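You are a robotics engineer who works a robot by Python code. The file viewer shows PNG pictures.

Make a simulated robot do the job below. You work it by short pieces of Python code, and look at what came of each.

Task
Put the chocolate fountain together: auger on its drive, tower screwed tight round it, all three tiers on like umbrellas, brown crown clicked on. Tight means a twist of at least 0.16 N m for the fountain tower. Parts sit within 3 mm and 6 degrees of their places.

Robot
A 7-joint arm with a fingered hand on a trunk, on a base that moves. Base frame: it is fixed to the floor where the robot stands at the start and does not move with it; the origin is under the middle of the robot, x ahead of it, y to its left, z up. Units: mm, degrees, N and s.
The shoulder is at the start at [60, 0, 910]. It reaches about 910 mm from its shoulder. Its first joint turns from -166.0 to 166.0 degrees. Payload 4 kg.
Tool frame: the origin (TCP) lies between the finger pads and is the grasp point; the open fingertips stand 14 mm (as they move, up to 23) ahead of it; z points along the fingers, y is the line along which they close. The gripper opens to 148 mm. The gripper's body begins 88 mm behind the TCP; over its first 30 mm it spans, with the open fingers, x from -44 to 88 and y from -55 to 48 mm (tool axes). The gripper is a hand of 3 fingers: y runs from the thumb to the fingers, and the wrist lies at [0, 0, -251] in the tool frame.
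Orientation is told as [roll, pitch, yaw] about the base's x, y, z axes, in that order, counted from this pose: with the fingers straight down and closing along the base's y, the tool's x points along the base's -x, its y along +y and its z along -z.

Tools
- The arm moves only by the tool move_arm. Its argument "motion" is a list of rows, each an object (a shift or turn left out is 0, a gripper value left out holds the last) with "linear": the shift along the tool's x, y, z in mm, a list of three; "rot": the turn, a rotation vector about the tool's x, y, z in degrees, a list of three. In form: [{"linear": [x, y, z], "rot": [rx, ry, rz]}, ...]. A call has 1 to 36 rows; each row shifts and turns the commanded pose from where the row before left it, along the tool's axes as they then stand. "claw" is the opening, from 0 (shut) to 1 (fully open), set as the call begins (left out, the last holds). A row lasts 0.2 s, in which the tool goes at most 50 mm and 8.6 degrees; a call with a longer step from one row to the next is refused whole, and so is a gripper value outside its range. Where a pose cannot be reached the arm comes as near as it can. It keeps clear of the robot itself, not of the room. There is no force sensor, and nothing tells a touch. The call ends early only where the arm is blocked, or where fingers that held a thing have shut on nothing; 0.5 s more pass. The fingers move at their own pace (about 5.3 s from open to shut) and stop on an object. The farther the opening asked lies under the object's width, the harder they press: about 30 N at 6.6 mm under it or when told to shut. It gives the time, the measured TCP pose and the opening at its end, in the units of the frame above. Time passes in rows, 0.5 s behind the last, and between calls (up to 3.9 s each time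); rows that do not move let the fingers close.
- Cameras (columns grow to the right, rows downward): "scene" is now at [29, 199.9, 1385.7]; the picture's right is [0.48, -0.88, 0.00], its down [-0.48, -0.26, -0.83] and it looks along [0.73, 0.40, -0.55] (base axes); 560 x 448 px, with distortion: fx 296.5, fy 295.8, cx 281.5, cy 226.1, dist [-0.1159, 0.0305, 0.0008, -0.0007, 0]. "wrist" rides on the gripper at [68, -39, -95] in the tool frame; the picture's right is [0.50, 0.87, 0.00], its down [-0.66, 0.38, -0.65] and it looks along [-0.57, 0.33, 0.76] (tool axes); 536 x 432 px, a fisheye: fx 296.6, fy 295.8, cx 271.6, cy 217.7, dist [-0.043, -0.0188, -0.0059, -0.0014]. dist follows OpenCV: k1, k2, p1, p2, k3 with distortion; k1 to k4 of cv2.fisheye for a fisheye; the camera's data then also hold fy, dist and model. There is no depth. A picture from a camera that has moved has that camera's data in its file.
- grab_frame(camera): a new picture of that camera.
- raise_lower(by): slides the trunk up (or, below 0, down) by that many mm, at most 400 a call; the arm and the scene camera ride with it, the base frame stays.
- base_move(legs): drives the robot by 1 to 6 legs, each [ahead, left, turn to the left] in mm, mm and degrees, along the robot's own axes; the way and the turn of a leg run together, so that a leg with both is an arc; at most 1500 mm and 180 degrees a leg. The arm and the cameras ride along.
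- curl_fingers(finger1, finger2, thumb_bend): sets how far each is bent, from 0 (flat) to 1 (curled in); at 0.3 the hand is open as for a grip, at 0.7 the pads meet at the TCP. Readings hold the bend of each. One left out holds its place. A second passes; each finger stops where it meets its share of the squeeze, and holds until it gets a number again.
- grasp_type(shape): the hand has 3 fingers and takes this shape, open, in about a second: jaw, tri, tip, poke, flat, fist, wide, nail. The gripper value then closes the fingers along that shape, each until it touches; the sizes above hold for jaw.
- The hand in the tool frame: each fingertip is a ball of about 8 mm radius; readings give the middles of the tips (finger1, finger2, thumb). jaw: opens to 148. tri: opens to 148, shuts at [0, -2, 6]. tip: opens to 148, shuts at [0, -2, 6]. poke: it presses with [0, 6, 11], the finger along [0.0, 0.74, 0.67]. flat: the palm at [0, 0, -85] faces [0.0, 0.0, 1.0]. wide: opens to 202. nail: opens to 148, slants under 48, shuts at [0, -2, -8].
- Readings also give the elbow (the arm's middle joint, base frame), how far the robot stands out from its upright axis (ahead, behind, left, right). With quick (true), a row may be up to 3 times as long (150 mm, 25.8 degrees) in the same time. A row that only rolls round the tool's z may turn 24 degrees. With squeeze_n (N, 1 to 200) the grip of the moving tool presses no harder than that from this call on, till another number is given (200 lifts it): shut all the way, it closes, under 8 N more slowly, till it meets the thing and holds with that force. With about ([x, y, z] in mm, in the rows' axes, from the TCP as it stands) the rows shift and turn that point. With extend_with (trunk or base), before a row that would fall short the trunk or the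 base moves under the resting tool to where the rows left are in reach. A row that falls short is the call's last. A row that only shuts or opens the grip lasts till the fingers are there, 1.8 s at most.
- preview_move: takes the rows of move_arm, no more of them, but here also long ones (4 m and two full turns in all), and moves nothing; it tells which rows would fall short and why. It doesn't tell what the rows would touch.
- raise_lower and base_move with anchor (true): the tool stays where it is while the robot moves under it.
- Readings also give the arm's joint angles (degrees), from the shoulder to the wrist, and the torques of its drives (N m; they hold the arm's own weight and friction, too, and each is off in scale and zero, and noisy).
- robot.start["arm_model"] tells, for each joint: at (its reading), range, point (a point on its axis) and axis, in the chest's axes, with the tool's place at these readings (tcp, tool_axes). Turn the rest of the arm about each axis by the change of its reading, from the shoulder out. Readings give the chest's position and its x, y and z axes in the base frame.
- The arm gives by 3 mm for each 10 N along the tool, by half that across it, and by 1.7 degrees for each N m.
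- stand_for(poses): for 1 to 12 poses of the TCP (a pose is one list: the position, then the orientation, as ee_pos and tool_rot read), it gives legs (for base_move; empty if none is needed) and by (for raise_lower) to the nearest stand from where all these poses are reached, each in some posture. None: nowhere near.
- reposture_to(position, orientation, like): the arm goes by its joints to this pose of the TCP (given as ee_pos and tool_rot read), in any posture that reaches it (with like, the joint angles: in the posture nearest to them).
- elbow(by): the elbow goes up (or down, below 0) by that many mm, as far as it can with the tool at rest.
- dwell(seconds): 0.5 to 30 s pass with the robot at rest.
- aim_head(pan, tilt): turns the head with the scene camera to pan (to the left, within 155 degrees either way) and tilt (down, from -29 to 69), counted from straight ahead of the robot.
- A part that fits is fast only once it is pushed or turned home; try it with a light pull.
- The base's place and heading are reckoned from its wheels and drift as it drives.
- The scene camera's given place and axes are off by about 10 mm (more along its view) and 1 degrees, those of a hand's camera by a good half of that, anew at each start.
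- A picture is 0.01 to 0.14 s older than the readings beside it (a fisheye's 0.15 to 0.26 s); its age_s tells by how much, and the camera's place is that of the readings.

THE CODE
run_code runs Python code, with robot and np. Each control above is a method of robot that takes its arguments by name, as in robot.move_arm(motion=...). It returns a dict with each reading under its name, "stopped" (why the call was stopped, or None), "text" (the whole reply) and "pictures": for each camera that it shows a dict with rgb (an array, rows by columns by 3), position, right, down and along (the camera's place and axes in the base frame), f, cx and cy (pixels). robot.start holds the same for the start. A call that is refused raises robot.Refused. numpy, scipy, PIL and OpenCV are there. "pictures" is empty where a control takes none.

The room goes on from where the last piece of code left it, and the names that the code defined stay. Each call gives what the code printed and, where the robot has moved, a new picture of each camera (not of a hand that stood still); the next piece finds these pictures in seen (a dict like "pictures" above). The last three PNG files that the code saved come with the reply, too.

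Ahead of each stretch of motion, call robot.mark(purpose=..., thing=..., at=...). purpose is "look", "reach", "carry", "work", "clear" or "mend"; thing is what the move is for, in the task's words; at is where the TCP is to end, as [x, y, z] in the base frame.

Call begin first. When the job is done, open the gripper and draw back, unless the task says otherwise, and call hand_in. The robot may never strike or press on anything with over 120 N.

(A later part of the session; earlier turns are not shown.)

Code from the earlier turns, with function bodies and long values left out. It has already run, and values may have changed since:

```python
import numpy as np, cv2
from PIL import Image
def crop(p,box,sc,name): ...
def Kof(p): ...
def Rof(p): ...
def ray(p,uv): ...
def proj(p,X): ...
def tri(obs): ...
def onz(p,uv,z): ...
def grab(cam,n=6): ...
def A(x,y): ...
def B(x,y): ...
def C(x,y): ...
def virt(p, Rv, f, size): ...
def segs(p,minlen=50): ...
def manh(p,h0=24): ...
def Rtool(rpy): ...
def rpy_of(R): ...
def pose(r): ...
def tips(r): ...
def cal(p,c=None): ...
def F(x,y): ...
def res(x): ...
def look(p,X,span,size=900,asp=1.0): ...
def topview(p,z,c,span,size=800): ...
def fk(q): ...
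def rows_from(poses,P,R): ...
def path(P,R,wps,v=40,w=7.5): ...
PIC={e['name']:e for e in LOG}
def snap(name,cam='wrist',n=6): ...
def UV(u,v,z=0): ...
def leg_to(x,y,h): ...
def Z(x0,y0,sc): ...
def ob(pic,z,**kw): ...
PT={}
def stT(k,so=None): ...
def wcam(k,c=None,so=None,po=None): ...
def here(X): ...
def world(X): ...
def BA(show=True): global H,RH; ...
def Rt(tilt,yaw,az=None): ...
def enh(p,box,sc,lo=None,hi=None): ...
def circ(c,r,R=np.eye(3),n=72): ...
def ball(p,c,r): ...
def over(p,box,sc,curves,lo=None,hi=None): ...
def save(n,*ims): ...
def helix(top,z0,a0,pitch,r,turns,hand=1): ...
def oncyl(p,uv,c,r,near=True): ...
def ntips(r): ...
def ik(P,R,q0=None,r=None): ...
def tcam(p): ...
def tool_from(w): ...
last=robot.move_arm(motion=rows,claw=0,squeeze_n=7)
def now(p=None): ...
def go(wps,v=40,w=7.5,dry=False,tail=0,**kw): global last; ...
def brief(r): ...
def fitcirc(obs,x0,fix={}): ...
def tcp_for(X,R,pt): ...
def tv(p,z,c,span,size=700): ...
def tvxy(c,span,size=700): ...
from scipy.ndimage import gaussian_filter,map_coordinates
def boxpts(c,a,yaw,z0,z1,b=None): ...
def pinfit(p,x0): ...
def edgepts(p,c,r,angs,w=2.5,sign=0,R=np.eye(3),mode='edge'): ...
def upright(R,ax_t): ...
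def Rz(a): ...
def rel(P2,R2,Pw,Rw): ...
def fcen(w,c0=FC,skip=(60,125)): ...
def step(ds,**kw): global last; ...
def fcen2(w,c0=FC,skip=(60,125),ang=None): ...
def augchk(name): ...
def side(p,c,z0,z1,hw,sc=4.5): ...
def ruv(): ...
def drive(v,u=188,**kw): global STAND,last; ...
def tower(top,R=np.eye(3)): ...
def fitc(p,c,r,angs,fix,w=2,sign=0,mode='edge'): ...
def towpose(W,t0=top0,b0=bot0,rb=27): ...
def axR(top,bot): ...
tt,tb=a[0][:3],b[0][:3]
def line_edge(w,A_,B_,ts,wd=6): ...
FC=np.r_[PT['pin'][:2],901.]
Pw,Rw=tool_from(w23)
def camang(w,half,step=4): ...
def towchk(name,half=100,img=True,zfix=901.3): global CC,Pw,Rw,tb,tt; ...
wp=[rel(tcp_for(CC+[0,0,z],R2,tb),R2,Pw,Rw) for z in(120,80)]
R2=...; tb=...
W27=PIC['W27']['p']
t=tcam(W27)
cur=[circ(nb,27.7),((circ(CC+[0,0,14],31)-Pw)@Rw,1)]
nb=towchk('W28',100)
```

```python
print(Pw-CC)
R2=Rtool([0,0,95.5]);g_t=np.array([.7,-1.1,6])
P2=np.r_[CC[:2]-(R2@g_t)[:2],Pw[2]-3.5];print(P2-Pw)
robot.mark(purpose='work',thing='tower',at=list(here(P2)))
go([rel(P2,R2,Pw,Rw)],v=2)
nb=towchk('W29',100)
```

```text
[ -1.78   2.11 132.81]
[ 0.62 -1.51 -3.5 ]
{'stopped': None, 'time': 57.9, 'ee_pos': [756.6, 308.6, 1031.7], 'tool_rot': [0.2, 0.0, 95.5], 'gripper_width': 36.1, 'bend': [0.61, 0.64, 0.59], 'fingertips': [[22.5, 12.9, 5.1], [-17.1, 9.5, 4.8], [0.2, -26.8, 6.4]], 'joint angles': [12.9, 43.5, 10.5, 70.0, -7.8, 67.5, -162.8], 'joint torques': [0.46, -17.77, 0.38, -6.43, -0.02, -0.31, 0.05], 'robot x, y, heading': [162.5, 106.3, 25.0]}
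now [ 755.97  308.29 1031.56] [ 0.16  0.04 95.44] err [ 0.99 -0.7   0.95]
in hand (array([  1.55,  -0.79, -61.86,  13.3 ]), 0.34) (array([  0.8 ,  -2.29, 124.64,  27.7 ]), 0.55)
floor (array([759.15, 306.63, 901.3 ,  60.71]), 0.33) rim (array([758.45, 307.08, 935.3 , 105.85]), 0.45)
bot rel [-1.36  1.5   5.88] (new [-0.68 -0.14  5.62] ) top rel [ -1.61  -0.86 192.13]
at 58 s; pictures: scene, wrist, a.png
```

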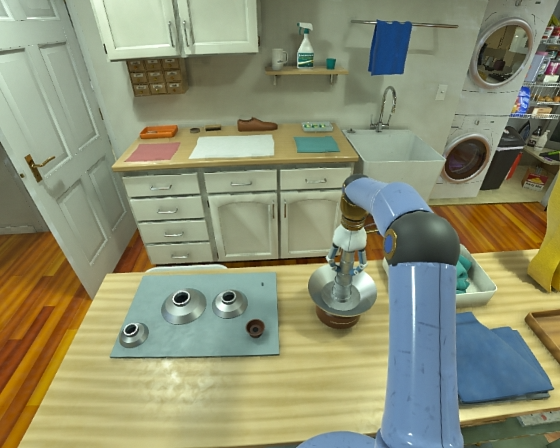

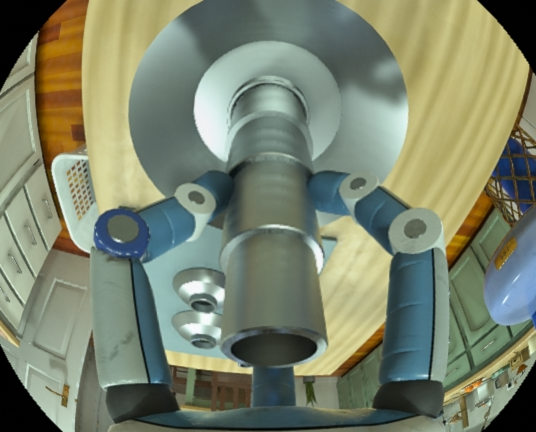

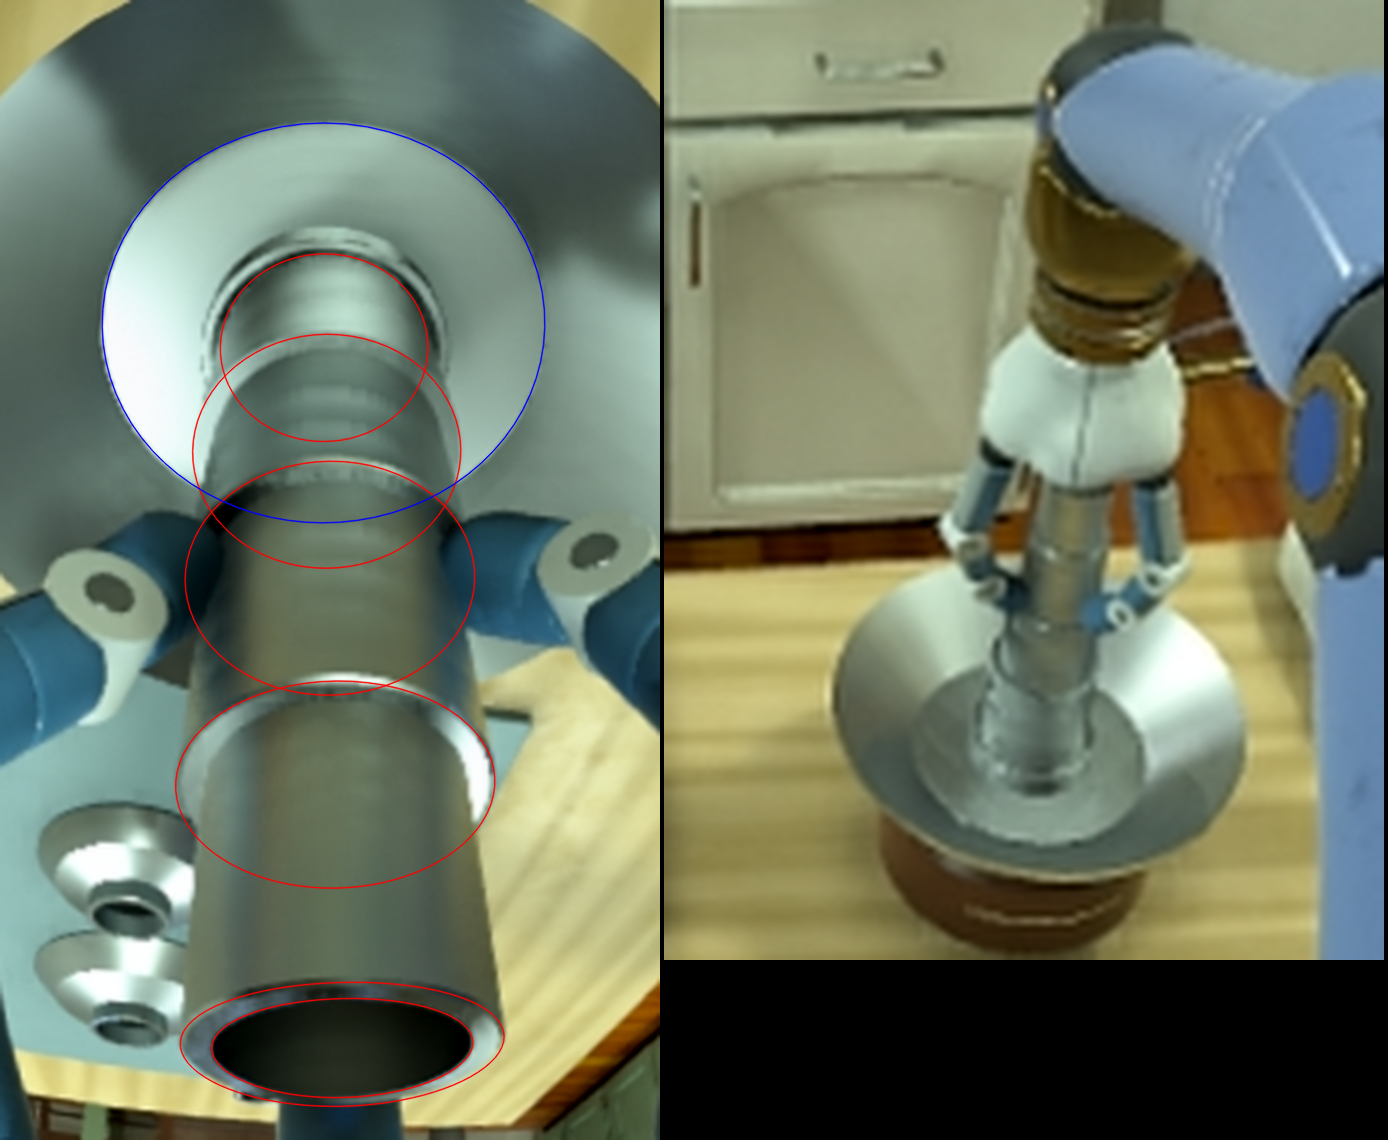

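```python
SREF=grab('scene',8)
def logoprof(S):
    w=wcam('S29');an=np.radians(np.arange(130,260,.25));out=[]
    for z in range(838,866,2):
        uv=proj(w,np.c_[FC[0]+76*np.cos(an),FC[1]+76*np.sin(an),0*an+z]);out.append(map_coordinates(S['rgb'][:,:,1].astype(float),uv.T[::-1],order=3))
    o=np.array(out);return o-gaussian_filter(o,(0,40))
LP=logoprof(SREF)
def baserot():
    q=logoprof(grab('scene',3));sc=[(LP[:,100:-100]*np.roll(q,-k,1)[:,100:-100]).sum() for k in range(-100,101)];return (np.argmax(sc)-100)*.25
print(baserot())
TURN=0
def twist(deg,dz,per=12,**kw):
    global last,TURN
    n=int(np.ceil(abs(deg)/per))
    last=robot.move_arm(motion=[dict(linear=[0,0,dz/n],rot=[0,0,deg/n])]*n,about=[float(a) for a in g_t],**kw);TURN+=deg
    P,R=now();br=baserot();t=fitc(tcam(grab('wrist',2)),tt,13.3,range(0,360,8),{3:13.3},2,1)[0]
    print(TURN,last['stopped'],'P',P,last['ee_pos'][2],rpy_of(R),'tq',last['joint torques'],'j7',last['joint angles'][6],'base',br,'top',t[:3],'w',last['gripper_width'])
    return last['joint torques'][6],br
robot.mark(purpose='work',thing='tower',at=list(now()[0]))
for i in range(4):
    tq,br=twist(28,.9 if i==0 else .35,14)
    if abs(tq)>.2 or abs(br)>1.5 or last['stopped']: break
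```

```text
0.0
28 None P [ 757.97  309.22 1031.75] 1029.5 [ 0.21  0.08 67.45] tq [1.02, -16.38, -1.32, -4.71, -0.47, 0.51, 0.1] j7 -138.1 base 1.25 top [  0.99  -1.16 -62.38] w 36.2
56 None P [ 759.64  307.54 1031.53] 1030.0 [ 0.17  0.08 39.49] tq [1.2, -17.28, -1.53, -4.5, -0.5, 1.08, 0.06] j7 -112.6 base 1.5 top [  0.63  -0.96 -62.27] w 36.4
84 None P [ 760.13  305.94 1031.05] 1029.8 [ 0.23  0.09 11.49] tq [-0.81, -16.42, -0.23, -3.27, 0.19, 1.33, 0.08] j7 -87.2 base 9.25 top [  1.11  -1.49 -62.56] w 36.7
at 60 s; pictures: scene, wrist
```

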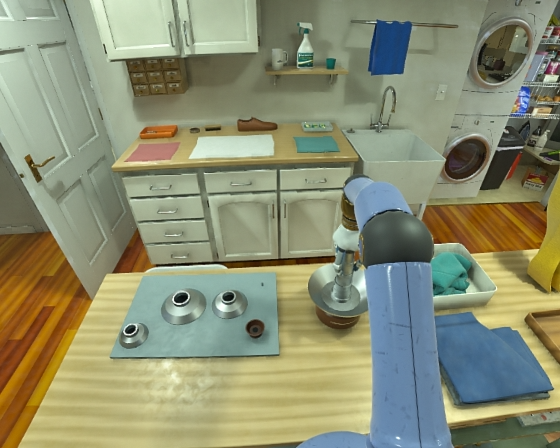

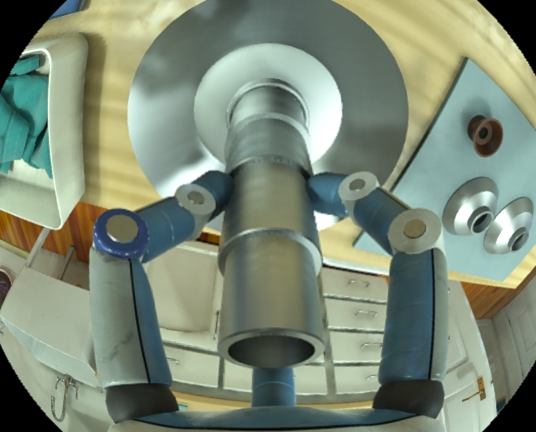

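```python
S30=snap('S30','scene',8);W30=snap('W30')
save('a.png',enh(SREF,(300,255,385,335),9),enh(S30,(300,255,385,335),9))
f_=lambda o: cv2.resize(np.clip(o*3+128,0,255).astype(np.uint8),None,fx=3,fy=8)
Image.fromarray(np.vstack([f_(LP),f_(logoprof(S30))])).save('b.png')
w=wcam('W30');Pw,Rw=tool_from(w);c=fitc(w,FC,61,camang(w,100),{3:61},3.5);r_=fitc(w,FC+[0,0,34],106,camang(w,125),{3:106},4);print(c,r_,Pw-c[0][:3],Pw-r_[0][:3])
for k in('W28','W29'):
    w=wcam(k);Pw,Rw=tool_from(w);c=fitc(w,FC,61,camang(w,100),{3:61},3.5);r_=fitc(w,FC+[0,0,34],106,camang(w,125),{3:106},4);print(c,r_,Pw-c[0][:3],Pw-r_[0][:3])
```

```text
(array([761.54, 303.68, 902.13,  61.  ]), 0.18) (array([761.92, 303.89, 936.33, 106.  ]), 0.38) [ -0.93   1.14 128.93] [-1.32  0.94 94.72]
(array([756.75, 307.13, 901.87,  61.  ]), 0.25) (array([756.37, 307.21, 935.95, 106.  ]), 0.25) [ -1.91   2.27 132.24] [-1.53  2.19 98.16]
(array([758.92, 306.96, 900.22,  61.  ]), 0.34) (array([758.37, 307.17, 935.02, 106.  ]), 0.45) [ -2.48   0.23 131.35] [-1.93  0.01 96.54]
at 60 s; pictures: a.png, b.png
```

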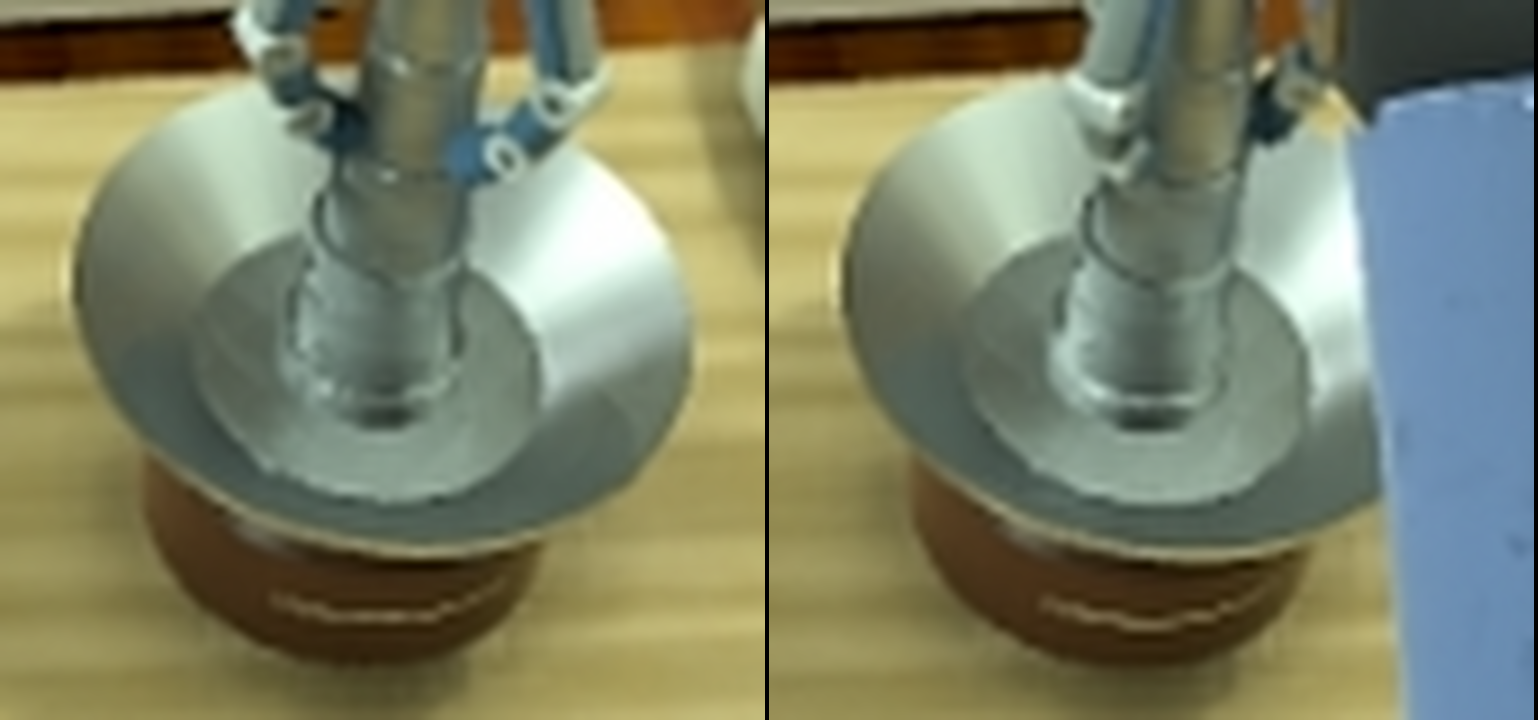

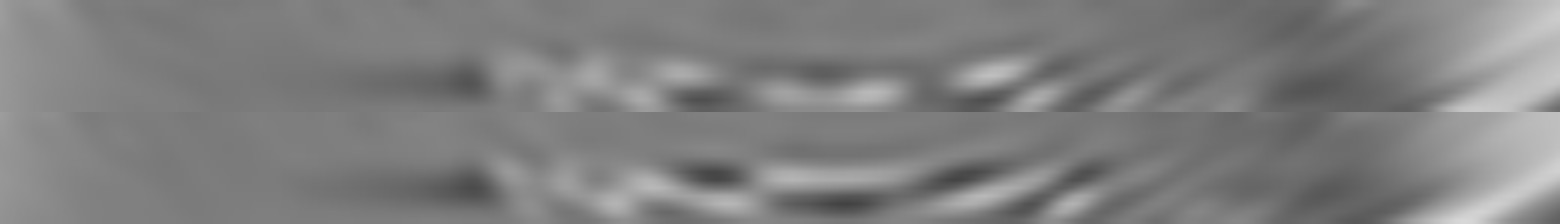

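```python
def logoang(S):
    w=wcam('S29');ad=np.arange(150,235,.25);an=np.radians(ad);out=[]
    for z in range(840,868,1):
        uv=proj(w,np.c_[FC[0]+78*np.cos(an),FC[1]+78*np.sin(an),0*an+z]);out.append(map_coordinates(S['rgb'][:,:,1].astype(float),uv.T[::-1],order=1))
    o=np.array(out);v=gaussian_filter((o-gaussian_filter(o,(8,0))).std(0),4)
    return ad,v
for S in(SREF,S30):
    ad,v=logoang(S);print(v[::12].round(1))
def logol(S):
    ad,v=logoang(S);return ad[np.argmax(v>2.8)]
L0=logol(SREF);print(L0,logol(S30))
def baserot(): return logol(grab('scene',3))-L0
def relh():
    w=cal(grab('wrist',3));Pw,Rw=tool_from(w);f=here(FC);c=fitc(w,f,61,camang(w,100),{3:61},5);r_=fitc(w,f+[0,0,34],106,camang(w,125),{3:106},5.5);print('   rel',Pw-c[0][:3],Pw-r_[0][:3],c[1],r_[1])
for i in range(4):
    tq,br=twist(28,.35,14);relh()
    if abs(tq)>.2 or abs(br)>4 or last['stopped']: break
```

```text
[ 0.6  0.6  0.5  0.5  0.6  0.8  0.9  2.8  5.7  7.2  9.2  9.   9.9 10.2
 10.1 11.3 10.7 12.  11.   9.1 11.2  8.3  7.7  6.1  5.3  4.9  4.4  4.4
  3.9]
[ 0.8  0.8  0.8  0.8  0.8  0.7  0.7  3.   7.   9.5 10.7 13.  14.1 12.4
 12.2 14.8 15.1 14.  10.9  8.3 11.6 12.6  7.9  8.4  6.4  4.9  4.   3.1
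  3.7]
171.25 171.0
112 None P [ 760.58  305.92 1029.97] 1029.3 [  0.25  -0.08 -16.59] tq [-1.91, -16.67, 0.47, -3.52, 0.63, 1.4, 0.07] j7 -61.6 base -0.25 top [  7.13  -3.82 -65.22] w 36.7
   rel [ -0.03   1.46 128.74] [-0.67  1.33 94.47] 0.17 0.83
140 None P [ 759.93  305.26 1029.99] 1028.7 [  0.27  -0.09 -44.65] tq [-2.56, -15.93, 0.22, -3.29, 0.78, 1.58, 0.1] j7 -36.8 base 0.0 top [  0.56  -0.7  -62.55] w 36.7
   rel [  0.34   1.74 129.11] [-0.39  1.64 94.13] 0.32 0.67
168 None P [ 759.97  302.83 1030.56] 1029.3 [  0.22   0.24 -72.56] tq [-2.25, -17.18, 0.14, -4.13, 0.95, 1.07, 0.07] j7 -11.5 base 0.0 top [  1.57  -1.27 -62.61] w 36.2
   rel [  0.56   0.67 127.65] [-0.27  0.95 93.85] 0.33 0.64
196 None P [ 756.75  302.63 1030.73] 1028.7 [  -0.05   -0.05 -100.74] tq [-3.44, -17.28, -0.16, -5.37, 1.31, 0.2, 0.04] j7 14.6 base 0.25 top [  1.45  -1.29 -62.43] w 36.2
   rel [  0.7    0.66 127.29] [ 0.43  1.13 93.85] 0.26 0.78
at 64 s; pictures: scene, wrist
```

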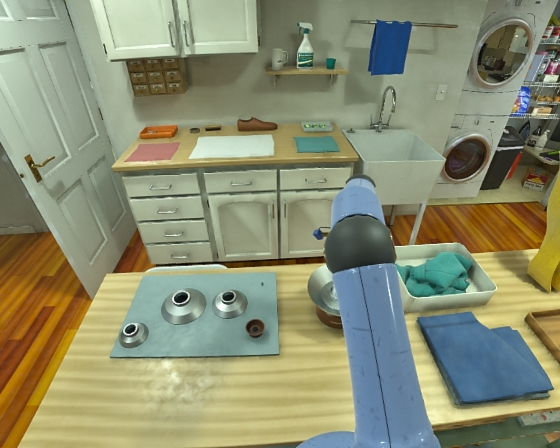

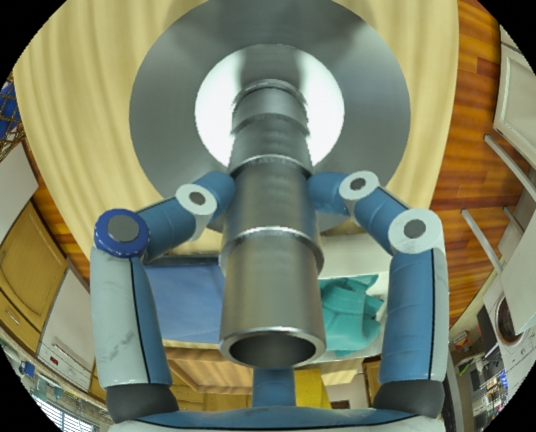

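```python
def twist(deg,dz,per=12,ease=True,**kw):
    global last,TURN
    n=int(np.ceil(abs(deg)/per));P,R=now();tq=last['joint torques']
    d=np.clip(.12*np.array([(tq[5])/.25,tq[0]/.57,0]),-.8,.8) if ease else np.zeros(3)
    d=R.T@Rz(18)@d
    rows=[dict(linear=[0,0,dz/n],rot=[0,0,deg/n]) for i in range(n)];rows[0]['linear']=[float(d[0]),float(d[1]),dz/n]
    last=robot.move_arm(motion=rows,about=[float(a) for a in g_t],**kw);TURN+=deg
    P,R=now();br=baserot();t=fitc(tcam(grab('wrist',2)),tt,13.3,range(0,360,8),{3:13.3},2,1)[0]
    print(TURN,last['stopped'],'P',P,last['ee_pos'][2],rpy_of(R),'tq',last['joint torques'],'j',last['joint angles'],'base',br,'top',t[:3],'w',last['gripper_width'])
    return last['joint torques'][6],br
for i in range(5):
    tq,br=twist(28,.28,14);relh()
    if abs(tq)>.17 or last['stopped']: break
```

```text
224 None P [ 756.65  302.32 1029.61] 1028.4 [   0.24    0.3  -128.49] tq [-3.27, -17.11, -0.58, -6.68, 1.59, -0.15, 0.09] j [-13.9, 48.3, -38.7, 70.8, 29.6, 70.4, 38.7] base 0.25 top [  0.91  -0.8  -62.37] w 36.2
   rel [ -0.14  -0.42 127.24] [ 0.12  0.22 93.47] 0.33 0.8
252 None P [ 755.2   302.52 1029.69] 1027.1 [  -0.18   -0.18 -156.56] tq [-2.1, -17.32, -1.89, -6.19, 1.28, -0.42, 0.07] j [-15.9, 50.0, -43.4, 70.4, 33.6, 72.2, 64.5] base -16.75 top [  0.88  -0.51 -62.39] w 36.9
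   rel [  1.04  -1.46 125.52] [ 1.67 -0.46 92.75] 0.44 0.66
280 None P [ 753.27  304.42 1029.26] 1027.7 [ -0.05  -0.24 175.38] tq [-1.0, -18.07, -3.89, -5.89, 0.67, -0.78, 0.06] j [-18.2, 51.5, -48.1, 70.7, 37.4, 73.5, 90.6] base 13.0 top [  7.84  -4.44 -65.03] w 36.9
   rel [ -0.28  -0.81 127.05] [ 0.32 -0.52 92.88] 0.57 0.52
308 None P [ 753.99  306.   1028.6 ] 1026.8 [ -0.08  -0.21 147.39] tq [1.73, -18.39, -5.19, -5.49, 0.07, -1.18, 0.07] j [-21.0, 53.9, -54.5, 71.1, 43.0, 75.5, 115.8] base -21.25 top [  0.58  -0.67 -62.28] w 36.8
   rel [ -0.53  -1.15 127.43] [ 0.08 -1.09 92.49] 0.14 0.38
336 None P [ 754.17  306.15 1028.04] 1025.9 [  0.15  -0.2  119.6 ] tq [1.88, -17.63, -6.23, -4.85, -0.19, -0.96, 0.09] j [-22.6, 55.9, -58.5, 70.9, 46.6, 77.2, 142.2] base -21.25 top [  0.44  -0.59 -62.3 ] w 36.9
   rel [ -0.74  -0.9  126.36] [-0.06 -1.   91.96] 0.28 0.66
at 69 s; pictures: scene, wrist
```

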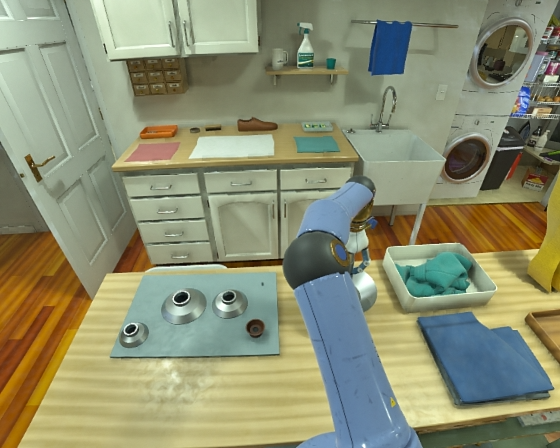

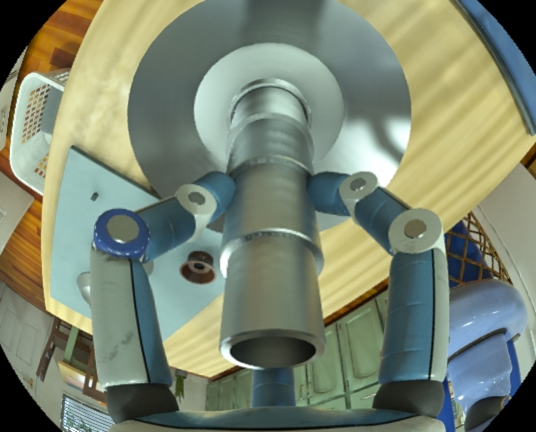

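```python
robot.mark(purpose='work',thing='tower',at=list(now()[0]))
rows=[dict(linear=[0,0,-.7]),dict(linear=[0,0,-.7]),dict(linear=[0,0,0],rot=[0,0,-.5])]+[dict(linear=[0,0,0],rot=[0,0,-1.5])]
last=robot.move_arm(motion=[dict(linear=[0,0,0])]+[dict(linear=[0,0,-1.2],rot=[0,0,-12])]+[dict(rot=[0,0,-24])]*13+[dict(rot=[0,0,-12])],claw=.36,about=[float(a) for a in g_t]);brief(last)
print(baserot());relh()
W31=snap('W31');print(fitc(tcam(W31),tt,13.3,range(0,360,8),{3:13.3},2,1))
```

```text
{'stopped': None, 'time': 73.6, 'ee_pos': [755.6, 305.3, 1025.4], 'tool_rot': [0.1, 0.1, 95.6], 'gripper_width': 54.3, 'bend': [0.56, 0.55, 0.55], 'fingertips': [[29.1, 16.5, 5.6], [-30.2, 17.3, 6.2], [-1.1, -33.3, 5.4]], 'joint angles': [13.0, 43.3, 10.1, 71.2, -7.5, 66.3, -163.2], 'joint torques': [0.19, -18.47, 0.41, -5.66, -0.01, -0.06, 0.03], 'robot x, y, heading': [162.5, 106.3, 25.0]}
0.0
   rel [ -0.68  -1.86 126.88] [-0.14 -2.01 92.15] 0.31 0.87
(array([  6.28,  -2.81, -64.06,  13.3 ]), 1.32)
at 74 s; pictures: scene, wrist
```

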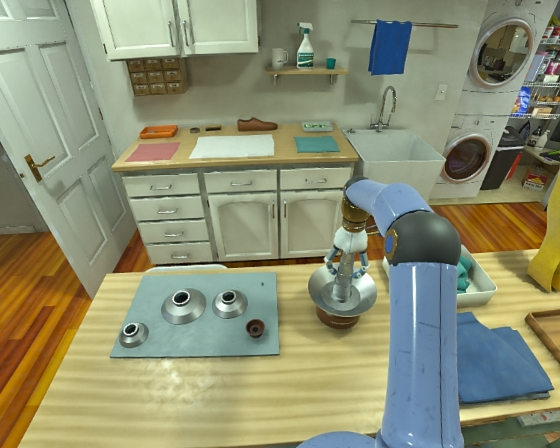

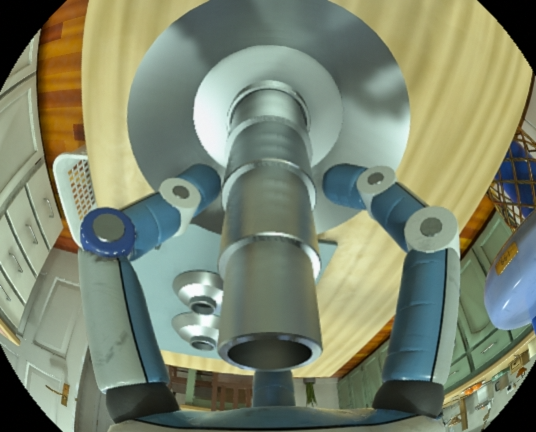

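```python
def bore(W,z=-62.5):
    return min((fitc(tcam(W),np.array([x,-x*.5,z]),13.3,range(0,360,8),{3:13.3},1.6,1) for x in(-2,0,2)),key=lambda a:a[1])
b=bore(W31);print(b)
g_t=np.array([.4,-.7,6])
P,R=now();d=R@np.r_[b[0][:2]-g_t[:2],0];print(d)
assert np.linalg.norm(d)<4
step([d,[0,0,0],[0,0,0],[0,0,0]],claw=0,squeeze_n=15)
b=bore(grab('wrist',3));print(b);tt=b[0][:3]
for i in range(11):
    tq,br=twist(28,.6 if i==0 else .3,14,ease=i>0);relh()
    if abs(tq)>.17 or last['stopped']: break
```

```text
(array([ -1.74,  -0.38, -62.27,  13.3 ]), 0.18)
[-0.53  2.1  -0.  ]
{'stopped': None, 'time': 74.9, 'ee_pos': [755.1, 308.0, 1024.2], 'tool_rot': [0.1, 0.1, 95.6], 'gripper_width': 38.9, 'bend': [0.6, 0.62, 0.58], 'fingertips': [[22.6, 13.0, 6.5], [-20.2, 11.9, 6.3], [0.6, -30.2, 6.8]], 'joint angles': [12.9, 43.4, 10.1, 70.9, -7.5, 66.5, -163.0], 'joint torques': [0.1, -18.34, 0.51, -5.96, -0.08, -0.06, 0.08], 'robot x, y, heading': [162.5, 106.3, 25.0]}
(array([ -0.7 ,  -0.9 , -63.05,  13.3 ]), 0.17)
364 None P [ 755.17  307.64 1026.16] 1023.7 [ 0.01  0.04 67.46] tq [1.4, -17.02, -0.63, -4.95, -0.26, 0.81, 0.08] j [9.6, 43.1, 4.6, 71.1, -3.4, 66.0, -137.4] base 0.0 top [ -0.28  -1.98 -63.78] w 37.6
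   rel [ -2.09   0.41 124.94] [-2.   -0.03 90.4 ] 0.26 0.56
392 None P [ 758.06  307.27 1025.96] 1025.1 [-0.03 -0.07 39.16] tq [0.5, -17.23, -1.55, -4.8, -0.37, 0.88, 0.07] j [5.3, 43.4, -2.9, 70.5, 2.2, 66.1, -112.5] base 0.0 top [ -0.67  -1.75 -63.63] w 36.9
   rel [ -2.23   0.86 123.6 ] [-2.2   0.23 90.04] 0.76 0.66
420 None P [ 758.76  306.29 1026.53] 1025.3 [ 0.31 -0.19 11.24] tq [0.12, -17.67, -1.02, -4.13, -0.01, 1.18, 0.1] j [2.4, 43.7, -8.2, 70.4, 6.5, 66.2, -87.3] base -0.25 top [ -0.76  -1.18 -63.57] w 37.0
   rel [ -1.67   1.05 124.11] [-2.19  0.79 89.71] 0.23 0.53
448 None P [ 760.04  305.79 1026.19] 1023.5 [  0.28  -0.09 -16.72] tq [-1.13, -17.7, -0.85, -4.43, 0.29, 1.25, 0.1] j [-0.6, 44.2, -13.6, 70.2, 10.6, 66.5, -61.9] base -0.25 top [ -0.18  -1.39 -63.68] w 37.0
   rel [ -1.3    1.61 124.25] [-1.89  1.41 89.62] 0.16 0.68
476 None P [ 759.32  305.08 1026.47] 1023.3 [  0.13   0.1  -44.75] tq [-2.55, -17.66, 0.02, -4.35, 0.77, 1.43, 0.08] j [-4.5, 45.3, -20.8, 70.0, 15.9, 67.3, -36.9] base -0.25 top [ -0.43  -0.82 -63.63] w 37.0
   rel [  0.34   2.3  123.46] [-0.42  2.17 89.39] 0.59 0.78
504 None P [ 758.88  303.42 1024.43] 1023.3 [  0.23   0.19 -72.71] tq [-3.08, -18.33, -0.38, -5.46, 1.2, 0.69, 0.14] j [-7.2, 46.1, -26.0, 70.1, 20.1, 67.8, -11.5] base 0.0 top [ -0.86  -0.96 -63.51] w 36.8
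   rel [  0.91   1.07 123.34] [ 0.19  1.37 89.16] 0.34 0.47
532 None P [ 756.31  303.16 1025.09] 1023.0 [  -0.61    0.18 -100.52] tq [-1.5, -19.76, -1.89, -7.61, 1.12, -0.58, 0.23] j [-9.7, 47.4, -31.0, 69.7, 24.2, 69.5, 13.9] base -6.75 top [ -0.15  -1.58 -63.45] w 37.2
   rel [  2.84   0.24 122.64] [ 2.45  0.91 88.89] 0.32 0.54
at 81 s; pictures: scene, wrist
```

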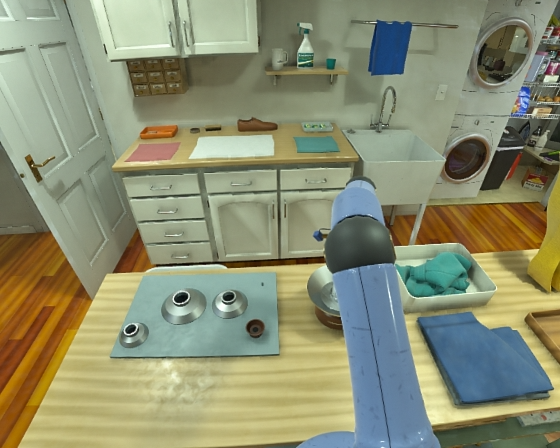

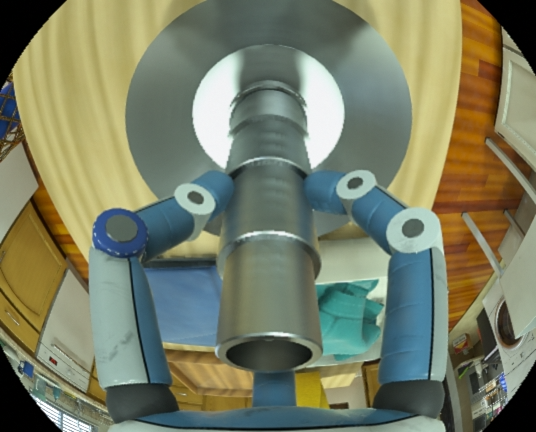

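```python
S32=snap('S32','scene',8)
save('a.png',enh(SREF,(300,255,385,335),9),enh(S32,(300,255,385,335),9))
print(logoang(S32)[1][::6].round(1)[:30]);print(logoang(SREF)[1][::6].round(1)[:30])
g=robot.grab_frame(camera='wrist');print(g.keys())
print(robot.preview_move(motion=[dict(linear=[0,0,0])]).keys())
brief(last)
```

```text
[ 0.7  0.7  0.6  0.6  0.6  0.6  0.5  0.6  0.9  1.8  3.5  5.3  6.9  8.
  9.  10.  10.9 12.  13.3 13.4 13.3 13.3 13.  12.5 12.9 14.3 15.5 16.
 15.5 14.9]
[ 0.6  0.6  0.6  0.6  0.5  0.5  0.5  0.5  0.6  0.7  0.8  0.9  0.9  1.2
  2.8  4.7  5.7  6.4  7.2  8.4  9.2  9.1  9.   9.1  9.9 10.5 10.2  9.7
 10.1 11. ]
dict_keys(['stopped', 'text', 'taken', 'pictures'])
dict_keys(['stopped', 'text', 'every row is in reach', 'fingertips at the last pose, as now bent (base frame)', 'pictures'])
{'stopped': None, 'time': 81.1, 'ee_pos': [758.5, 305.1, 1023.0], 'tool_rot': [-0.5, 0.2, -100.4], 'gripper_width': 37.2, 'bend': [0.61, 0.63, 0.59], 'fingertips': [[21.1, 11.9, 5.9], [-18.6, 11.9, 6.8], [-0.2, -27.5, 5.1]], 'joint angles': [-9.7, 47.4, -31.0, 69.7, 24.2, 69.5, 13.9], 'joint torques': [-1.5, -19.76, -1.89, -7.61, 1.12, -0.58, 0.23], 'robot x, y, heading': [162.4, 106.3, 25.0]}
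at 81 s; pictures: scene, wrist, a.png
```

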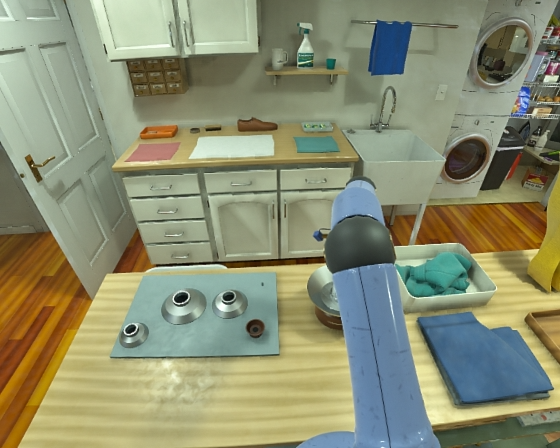

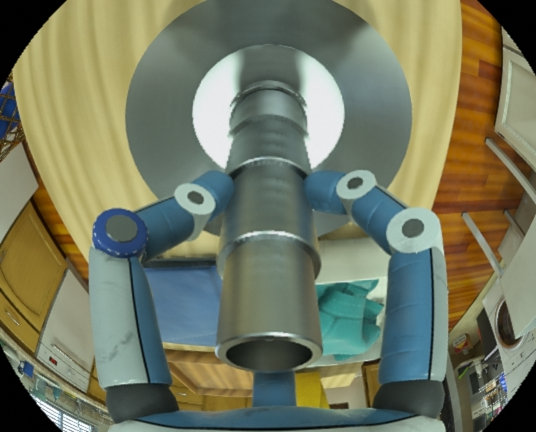

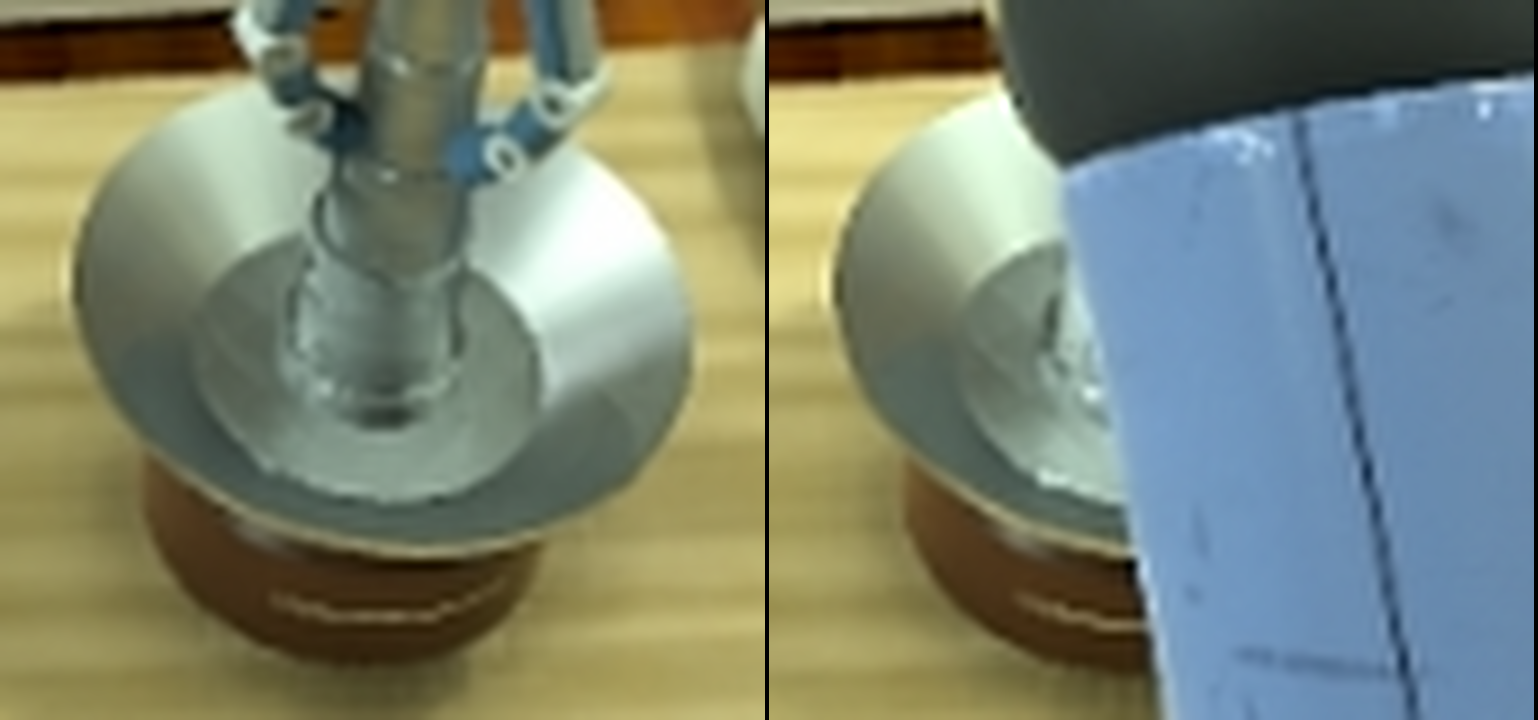

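```python
robot.mark(purpose='work',thing='tower',at=list(now()[0]))
step([[0,0,-2.5],[0,0,-2.5]],squeeze_n=25)
for i in range(2):
    tq,br=twist(7,.3,4,ease=True);relh()
    if tq>.33 or br<-10: break
```

```text
{'stopped': None, 'time': 81.9, 'ee_pos': [757.9, 304.5, 1023.9], 'tool_rot': [-0.1, 0.2, -100.4], 'gripper_width': 37.8, 'bend': [0.61, 0.63, 0.58], 'fingertips': [[21.9, 11.0, 5.1], [-18.2, 11.5, 5.4], [0.5, -28.2, 5.2]], 'joint angles': [-10.0, 47.3, -31.1, 70.2, 24.1, 68.8, 13.9], 'joint torques': [-2.11, -13.72, 0.11, -5.38, 1.44, -0.8, 0.3], 'robot x, y, heading': [162.5, 106.3, 25.0]}
539 None P [ 756.7   303.86 1025.72] 1023.9 [  -0.05    0.22 -107.12] tq [-1.66, -14.48, -0.94, -5.13, 1.09, -1.06, 0.33] j [-10.5, 47.5, -32.3, 70.2, 25.1, 69.0, 19.9] base -6.5 top [  0.27  -1.86 -63.99] w 38.3
   rel [  2.98  -0.25 121.84] [ 2.82  0.41 88.33] 0.29 0.77
546 None P [ 756.44  304.33 1025.37] 1023.8 [   0.06   -0.03 -113.88] tq [-0.68, -13.79, -1.18, -4.84, 0.98, -1.0, 0.29] j [-12.2, 48.3, -35.4, 70.4, 27.5, 69.5, 25.4] base -6.5 top [  0.28  -1.77 -63.96] w 38.3
   rel [  2.74   0.14 121.88] [ 2.71  0.81 88.23] 0.22 0.55
at 84 s; pictures: scene, wrist
```

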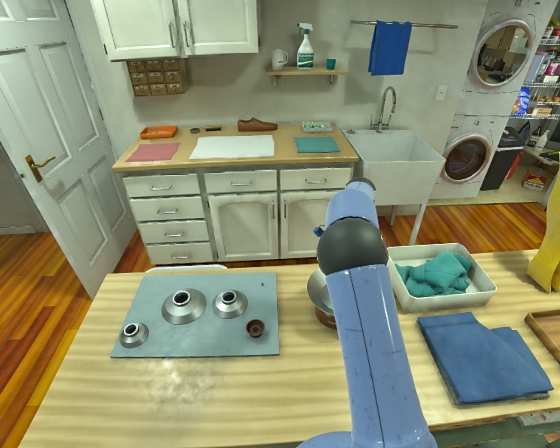

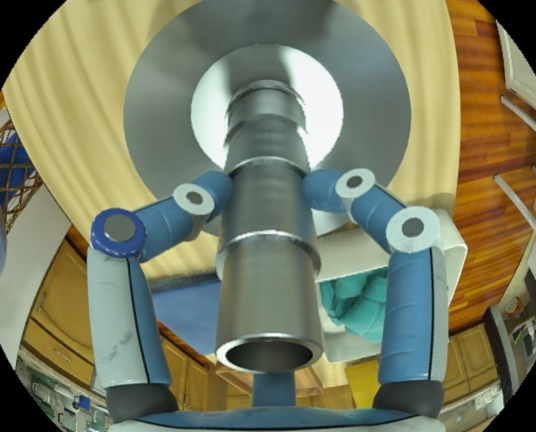

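```python
tq,br=twist(7,.1,4,ease=True);relh()
```

```text
553 None P [ 755.08  302.47 1024.76] 1022.8 [  -0.09    0.07 -120.89] tq [-0.86, -14.6, -1.73, -5.06, 1.38, -1.18, 0.62] j [-12.9, 48.4, -36.7, 70.9, 28.5, 69.5, 31.7] base -6.5 top [ -0.06  -1.53 -63.97] w 38.3
   rel [  2.58  -1.16 121.81] [ 2.65 -0.51 87.96] 0.25 0.49
at 84 s; pictures: scene, wrist
```

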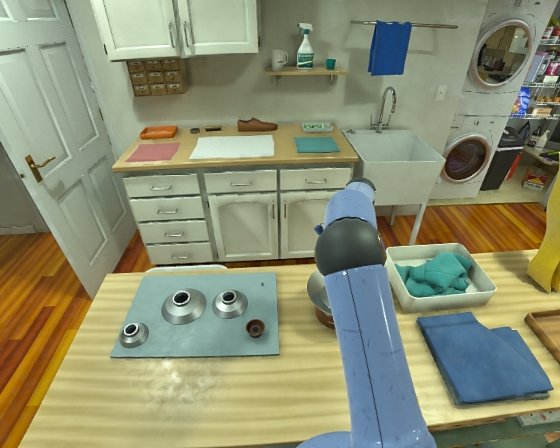

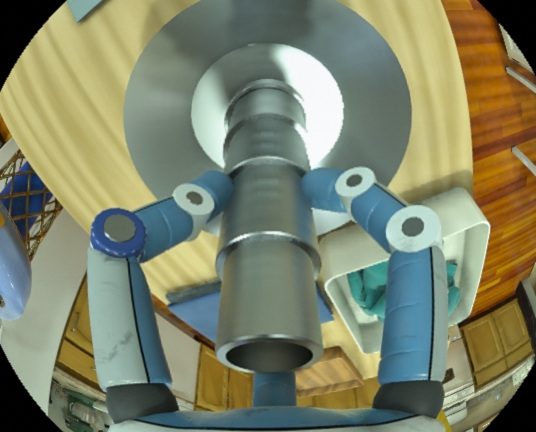

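```python
P,R=now()
robot.mark(purpose='clear',thing='tower',at=list(P+[0,0,108]))
rows=[dict(linear=[0,0,-a],rot=[0,0,-b]) for a,b in[(1,0),(1.5,0),(1.5,0),(.5,0),(4,3),(12,8),(20,8.3),(25,8.3),(22,8.3),(15,8.3),(8,6)]]
last=robot.move_arm(motion=rows,claw=.52);brief(last)
W33=snap('W33');S33=snap('S33','scene');w=wcam('W33')
c=fitc(w,FC,61,camang(w,115),{2:901.3},5);r_=fitc(w,FC+[0,0,34],106,camang(w,125),{2:935.3},5.5);print(c,r_)
b=fitc(w,np.r_[c[0][:2],1087],13.3,range(0,360,8),{3:13.3},2.5,1);print('bore',b)
TIER={}
for n,ks,ri,ro in[('large',['W18','W22','W5'],24.5,72),('mid',['W18','W6','W7'],21,57),('small',['W19'],17.5,45)]:
    for k in ks:
        w_=wcam(k);print(n,k,'hole',fitc(w_,PT[n],ri,range(0,360,8),{2:PT[n][2]},2.5,1),'rim',fitc(w_,np.r_[PT[n][:2],828],ro,camang(w_,180),{2:828},4))
save('a.png',side(wcam('W5'),PT['large'],745,915,80,5),side(wcam('S4'),PT['large'],745,915,80,5))
save('b.png',over(w,(170,20,370,230),4,tower(b[0][:3])))
```

```text
{'stopped': None, 'time': 87.0, 'ee_pos': [758.9, 305.7, 1129.1], 'tool_rot': [0.0, 0.1, -71.3], 'gripper_width': 77.0, 'bend': [0.49, 0.49, 0.49], 'fingertips': [[39.9, 22.7, 6.0], [-40.5, 24.2, 6.1], [0.2, -46.0, 5.2]], 'joint angles': [-6.3, 42.1, -27.3, 58.2, 18.0, 83.4, -10.6], 'joint torques': [-0.06, -17.43, -2.27, -5.99, 0.12, 0.1, 0.07], 'robot x, y, heading': [162.5, 106.3, 25.0]}
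(array([755.15, 302.95, 901.3 ,  61.02]), 0.24) (array([755.59, 302.77, 935.3 , 105.6 ]), 0.2)
bore (array([ 756.72,  301.7 , 1084.54,   13.3 ]), 0.23)
large W18 hole (array([587.69, 791.05, 871.32,  23.54]), 0.19) rim (array([591.1 , 789.47, 828.  ,  72.82]), 0.68)
large W22 hole (array([588.78, 789.59, 871.32,  23.78]), 0.17) rim (array([588.9 , 789.83, 828.  ,  75.45]), 0.17)
large W5 hole (array([587.69, 791.32, 871.32,  23.06]), 0.19) rim (array([584.09, 790.76, 828.  ,  72.31]), 0.58)
mid W18 hole (array([652.8 , 649.74, 867.38,  19.86]), 0.22) rim (array([652.91, 650.74, 828.  ,  60.91]), 0.32)
mid W6 hole (array([651.87, 650.5 , 867.38,  20.13]), 0.22) rim (array([653.12, 648.68, 828.  ,  58.8 ]), 0.92)
mid W7 hole (array([651.22, 649.92, 867.38,  20.29]), 0.19) rim (array([651.54, 648.79, 828.  ,  59.51]), 1.08)
small W19 hole (array([431.  , 870.25, 861.15,  16.92]), 0.18) rim (array([430.95, 870.27, 828.  ,  45.93]), 0.3)
at 87 s; pictures: scene, wrist, a.png, b.png
```

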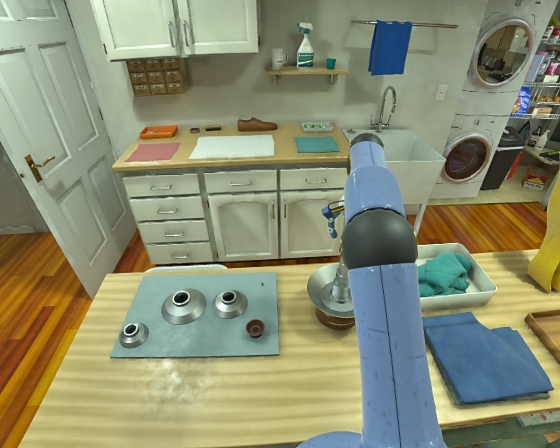

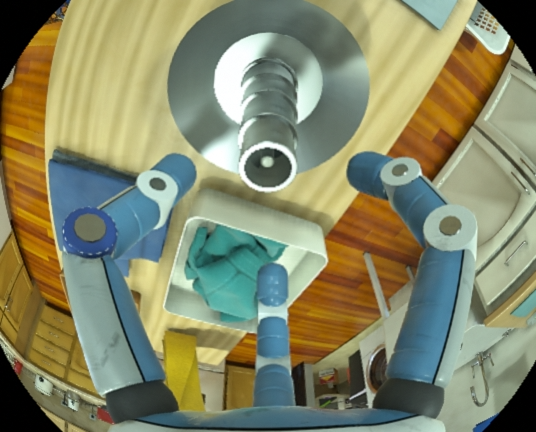

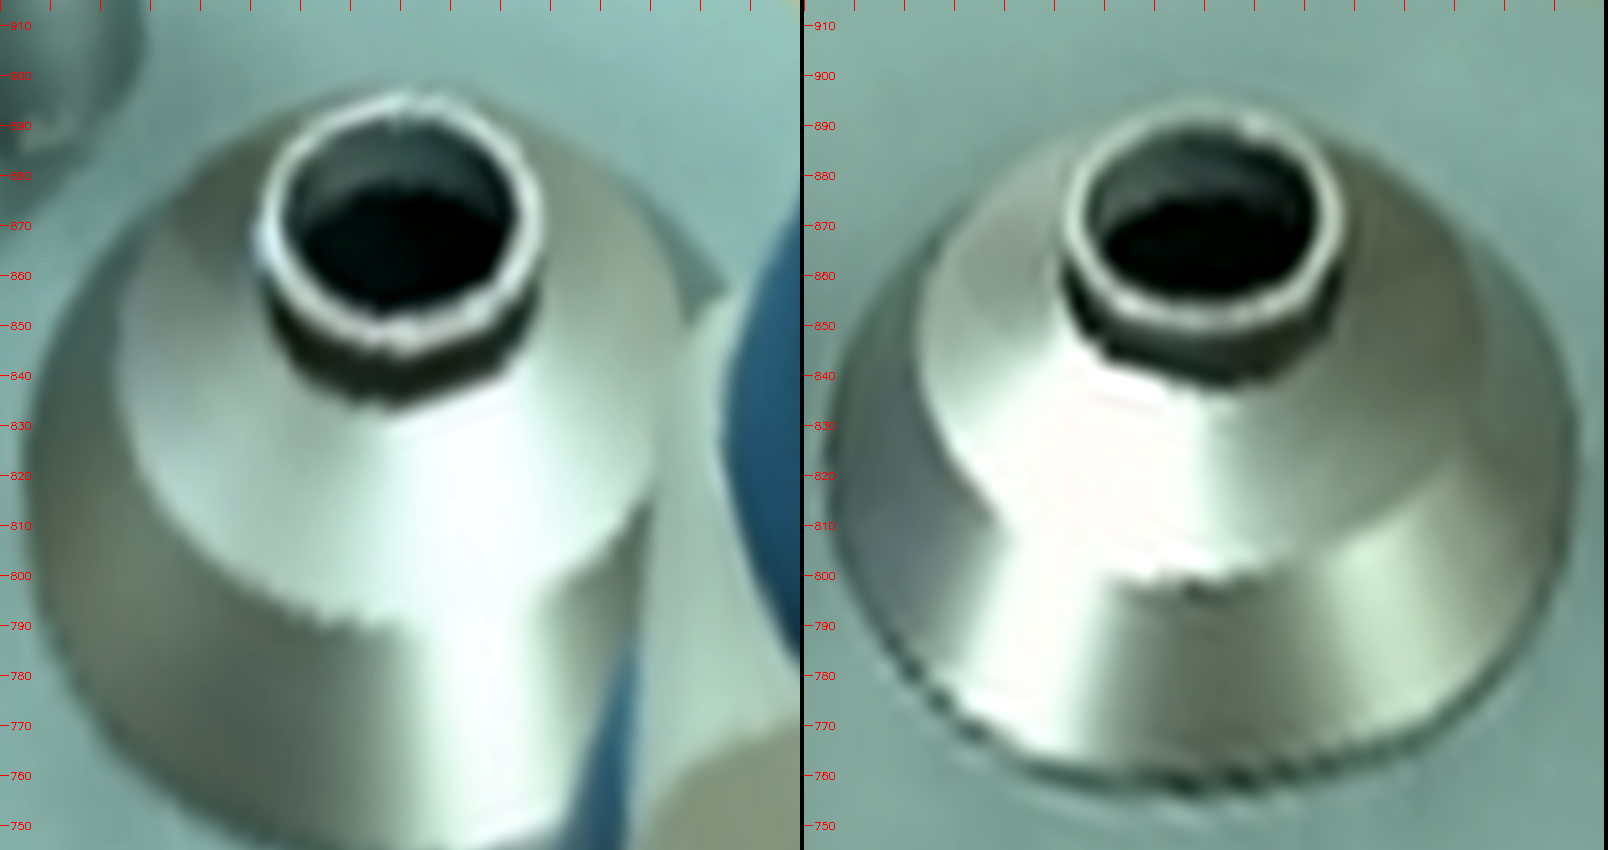

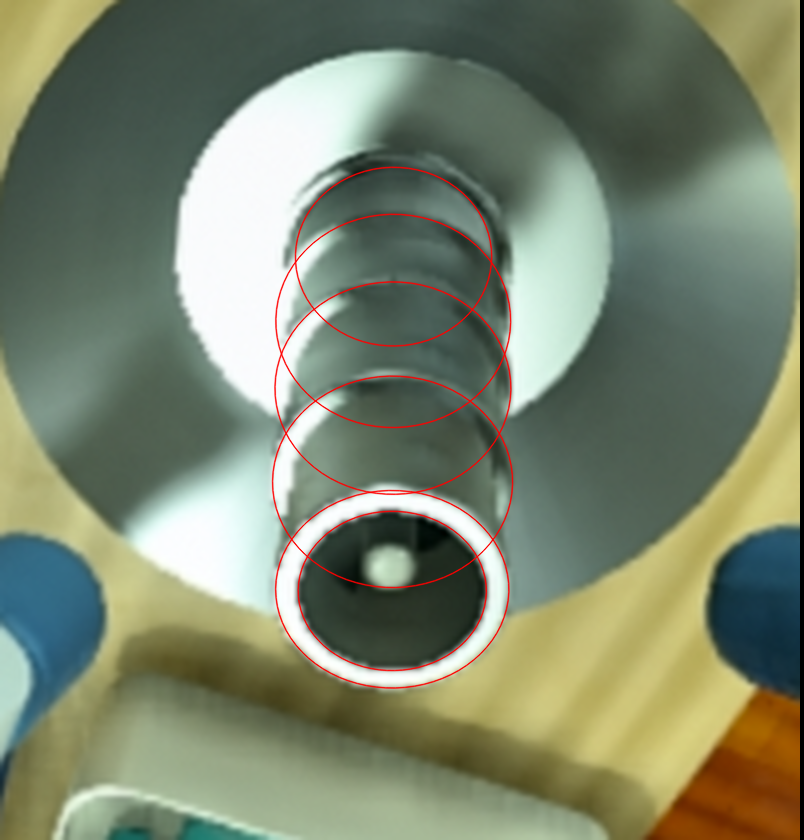

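```python
FC=np.array([757.5,305,901.3])
YAW=0
tg=PT['large']+[0,0,40]
robot.mark(purpose='reach',thing='large tier',at=list(here(tg)))
drive(290,190)
print(ik(here(tg),Rtool([0,0,YAW])))
go([(here(tg)+UV(-5,-30,35),Rtool([0,0,YAW-10])),(here(tg),Rtool([0,0,YAW]))],claw=.47)
W34=snap('W34');S34=snap('S34','scene');w=wcam('W34')
LG=dict(ri=24,rc=27.6,hc=12,ro=75.5,h=43.5)
def tierc(top,T,R=np.eye(3)): return [circ(top,T['ri'],R),circ(top,T['rc'],R),circ(top-R[:,2]*T['hc'],T['rc'],R),(circ(top-R[:,2]*T['h'],T['ro'],R),1)]
save('a.png',over(w,(130,30,410,280),4,tierc(PT['large'],LG)))
```

```text
from [192.18  27.89   0.  ] leg [-1.7398153274881507, 262.10901162635474, 0.0]
{'stopped': None, 'time': 89.6, 'ee_pos': [645.3, 546.8, 1129.0], 'tool_rot': [0.0, 0.1, -71.5], 'gripper_width': 77.0, 'bend': [0.49, 0.49, 0.49], 'fingertips': [[39.9, 22.7, 6.0], [-40.5, 24.2, 6.1], [0.2, -46.0, 5.2]], 'joint angles': [-6.3, 42.2, -27.3, 58.1, 18.1, 83.4, -10.4], 'joint torques': [0.09, -17.77, -1.97, -5.73, 0.04, 0.06, 0.01], 'robot x, y, heading': [50.7, 344.6, 24.9]}
at [191.12 291.11   0.  ]
(array([-24.6,  69.4, -24.7,  44.3,  24.6,  69.9, -58.5]), 0.0)
{'stopped': None, 'time': 92.4, 'ee_pos': [587.0, 793.9, 910.7], 'tool_rot': [0.1, 0.0, 0.2], 'gripper_width': 70.7, 'bend': [0.51, 0.51, 0.51], 'fingertips': [[36.9, 20.7, 6.4], [-36.8, 20.4, 5.7], [-0.3, -42.9, 5.7]], 'joint angles': [-18.9, 68.4, -8.2, 43.2, 8.3, 68.6, -52.3], 'joint torques': [-0.05, -21.76, -0.53, -5.71, 0.05, -0.04, 0.02], 'robot x, y, heading': [50.8, 344.4, 24.9]}
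now [586.22 793.51 913.03] [ 0.18 -0.09  0.18] err [-0.33  3.09  1.71]
at 92 s; pictures: scene, wrist, a.png
```

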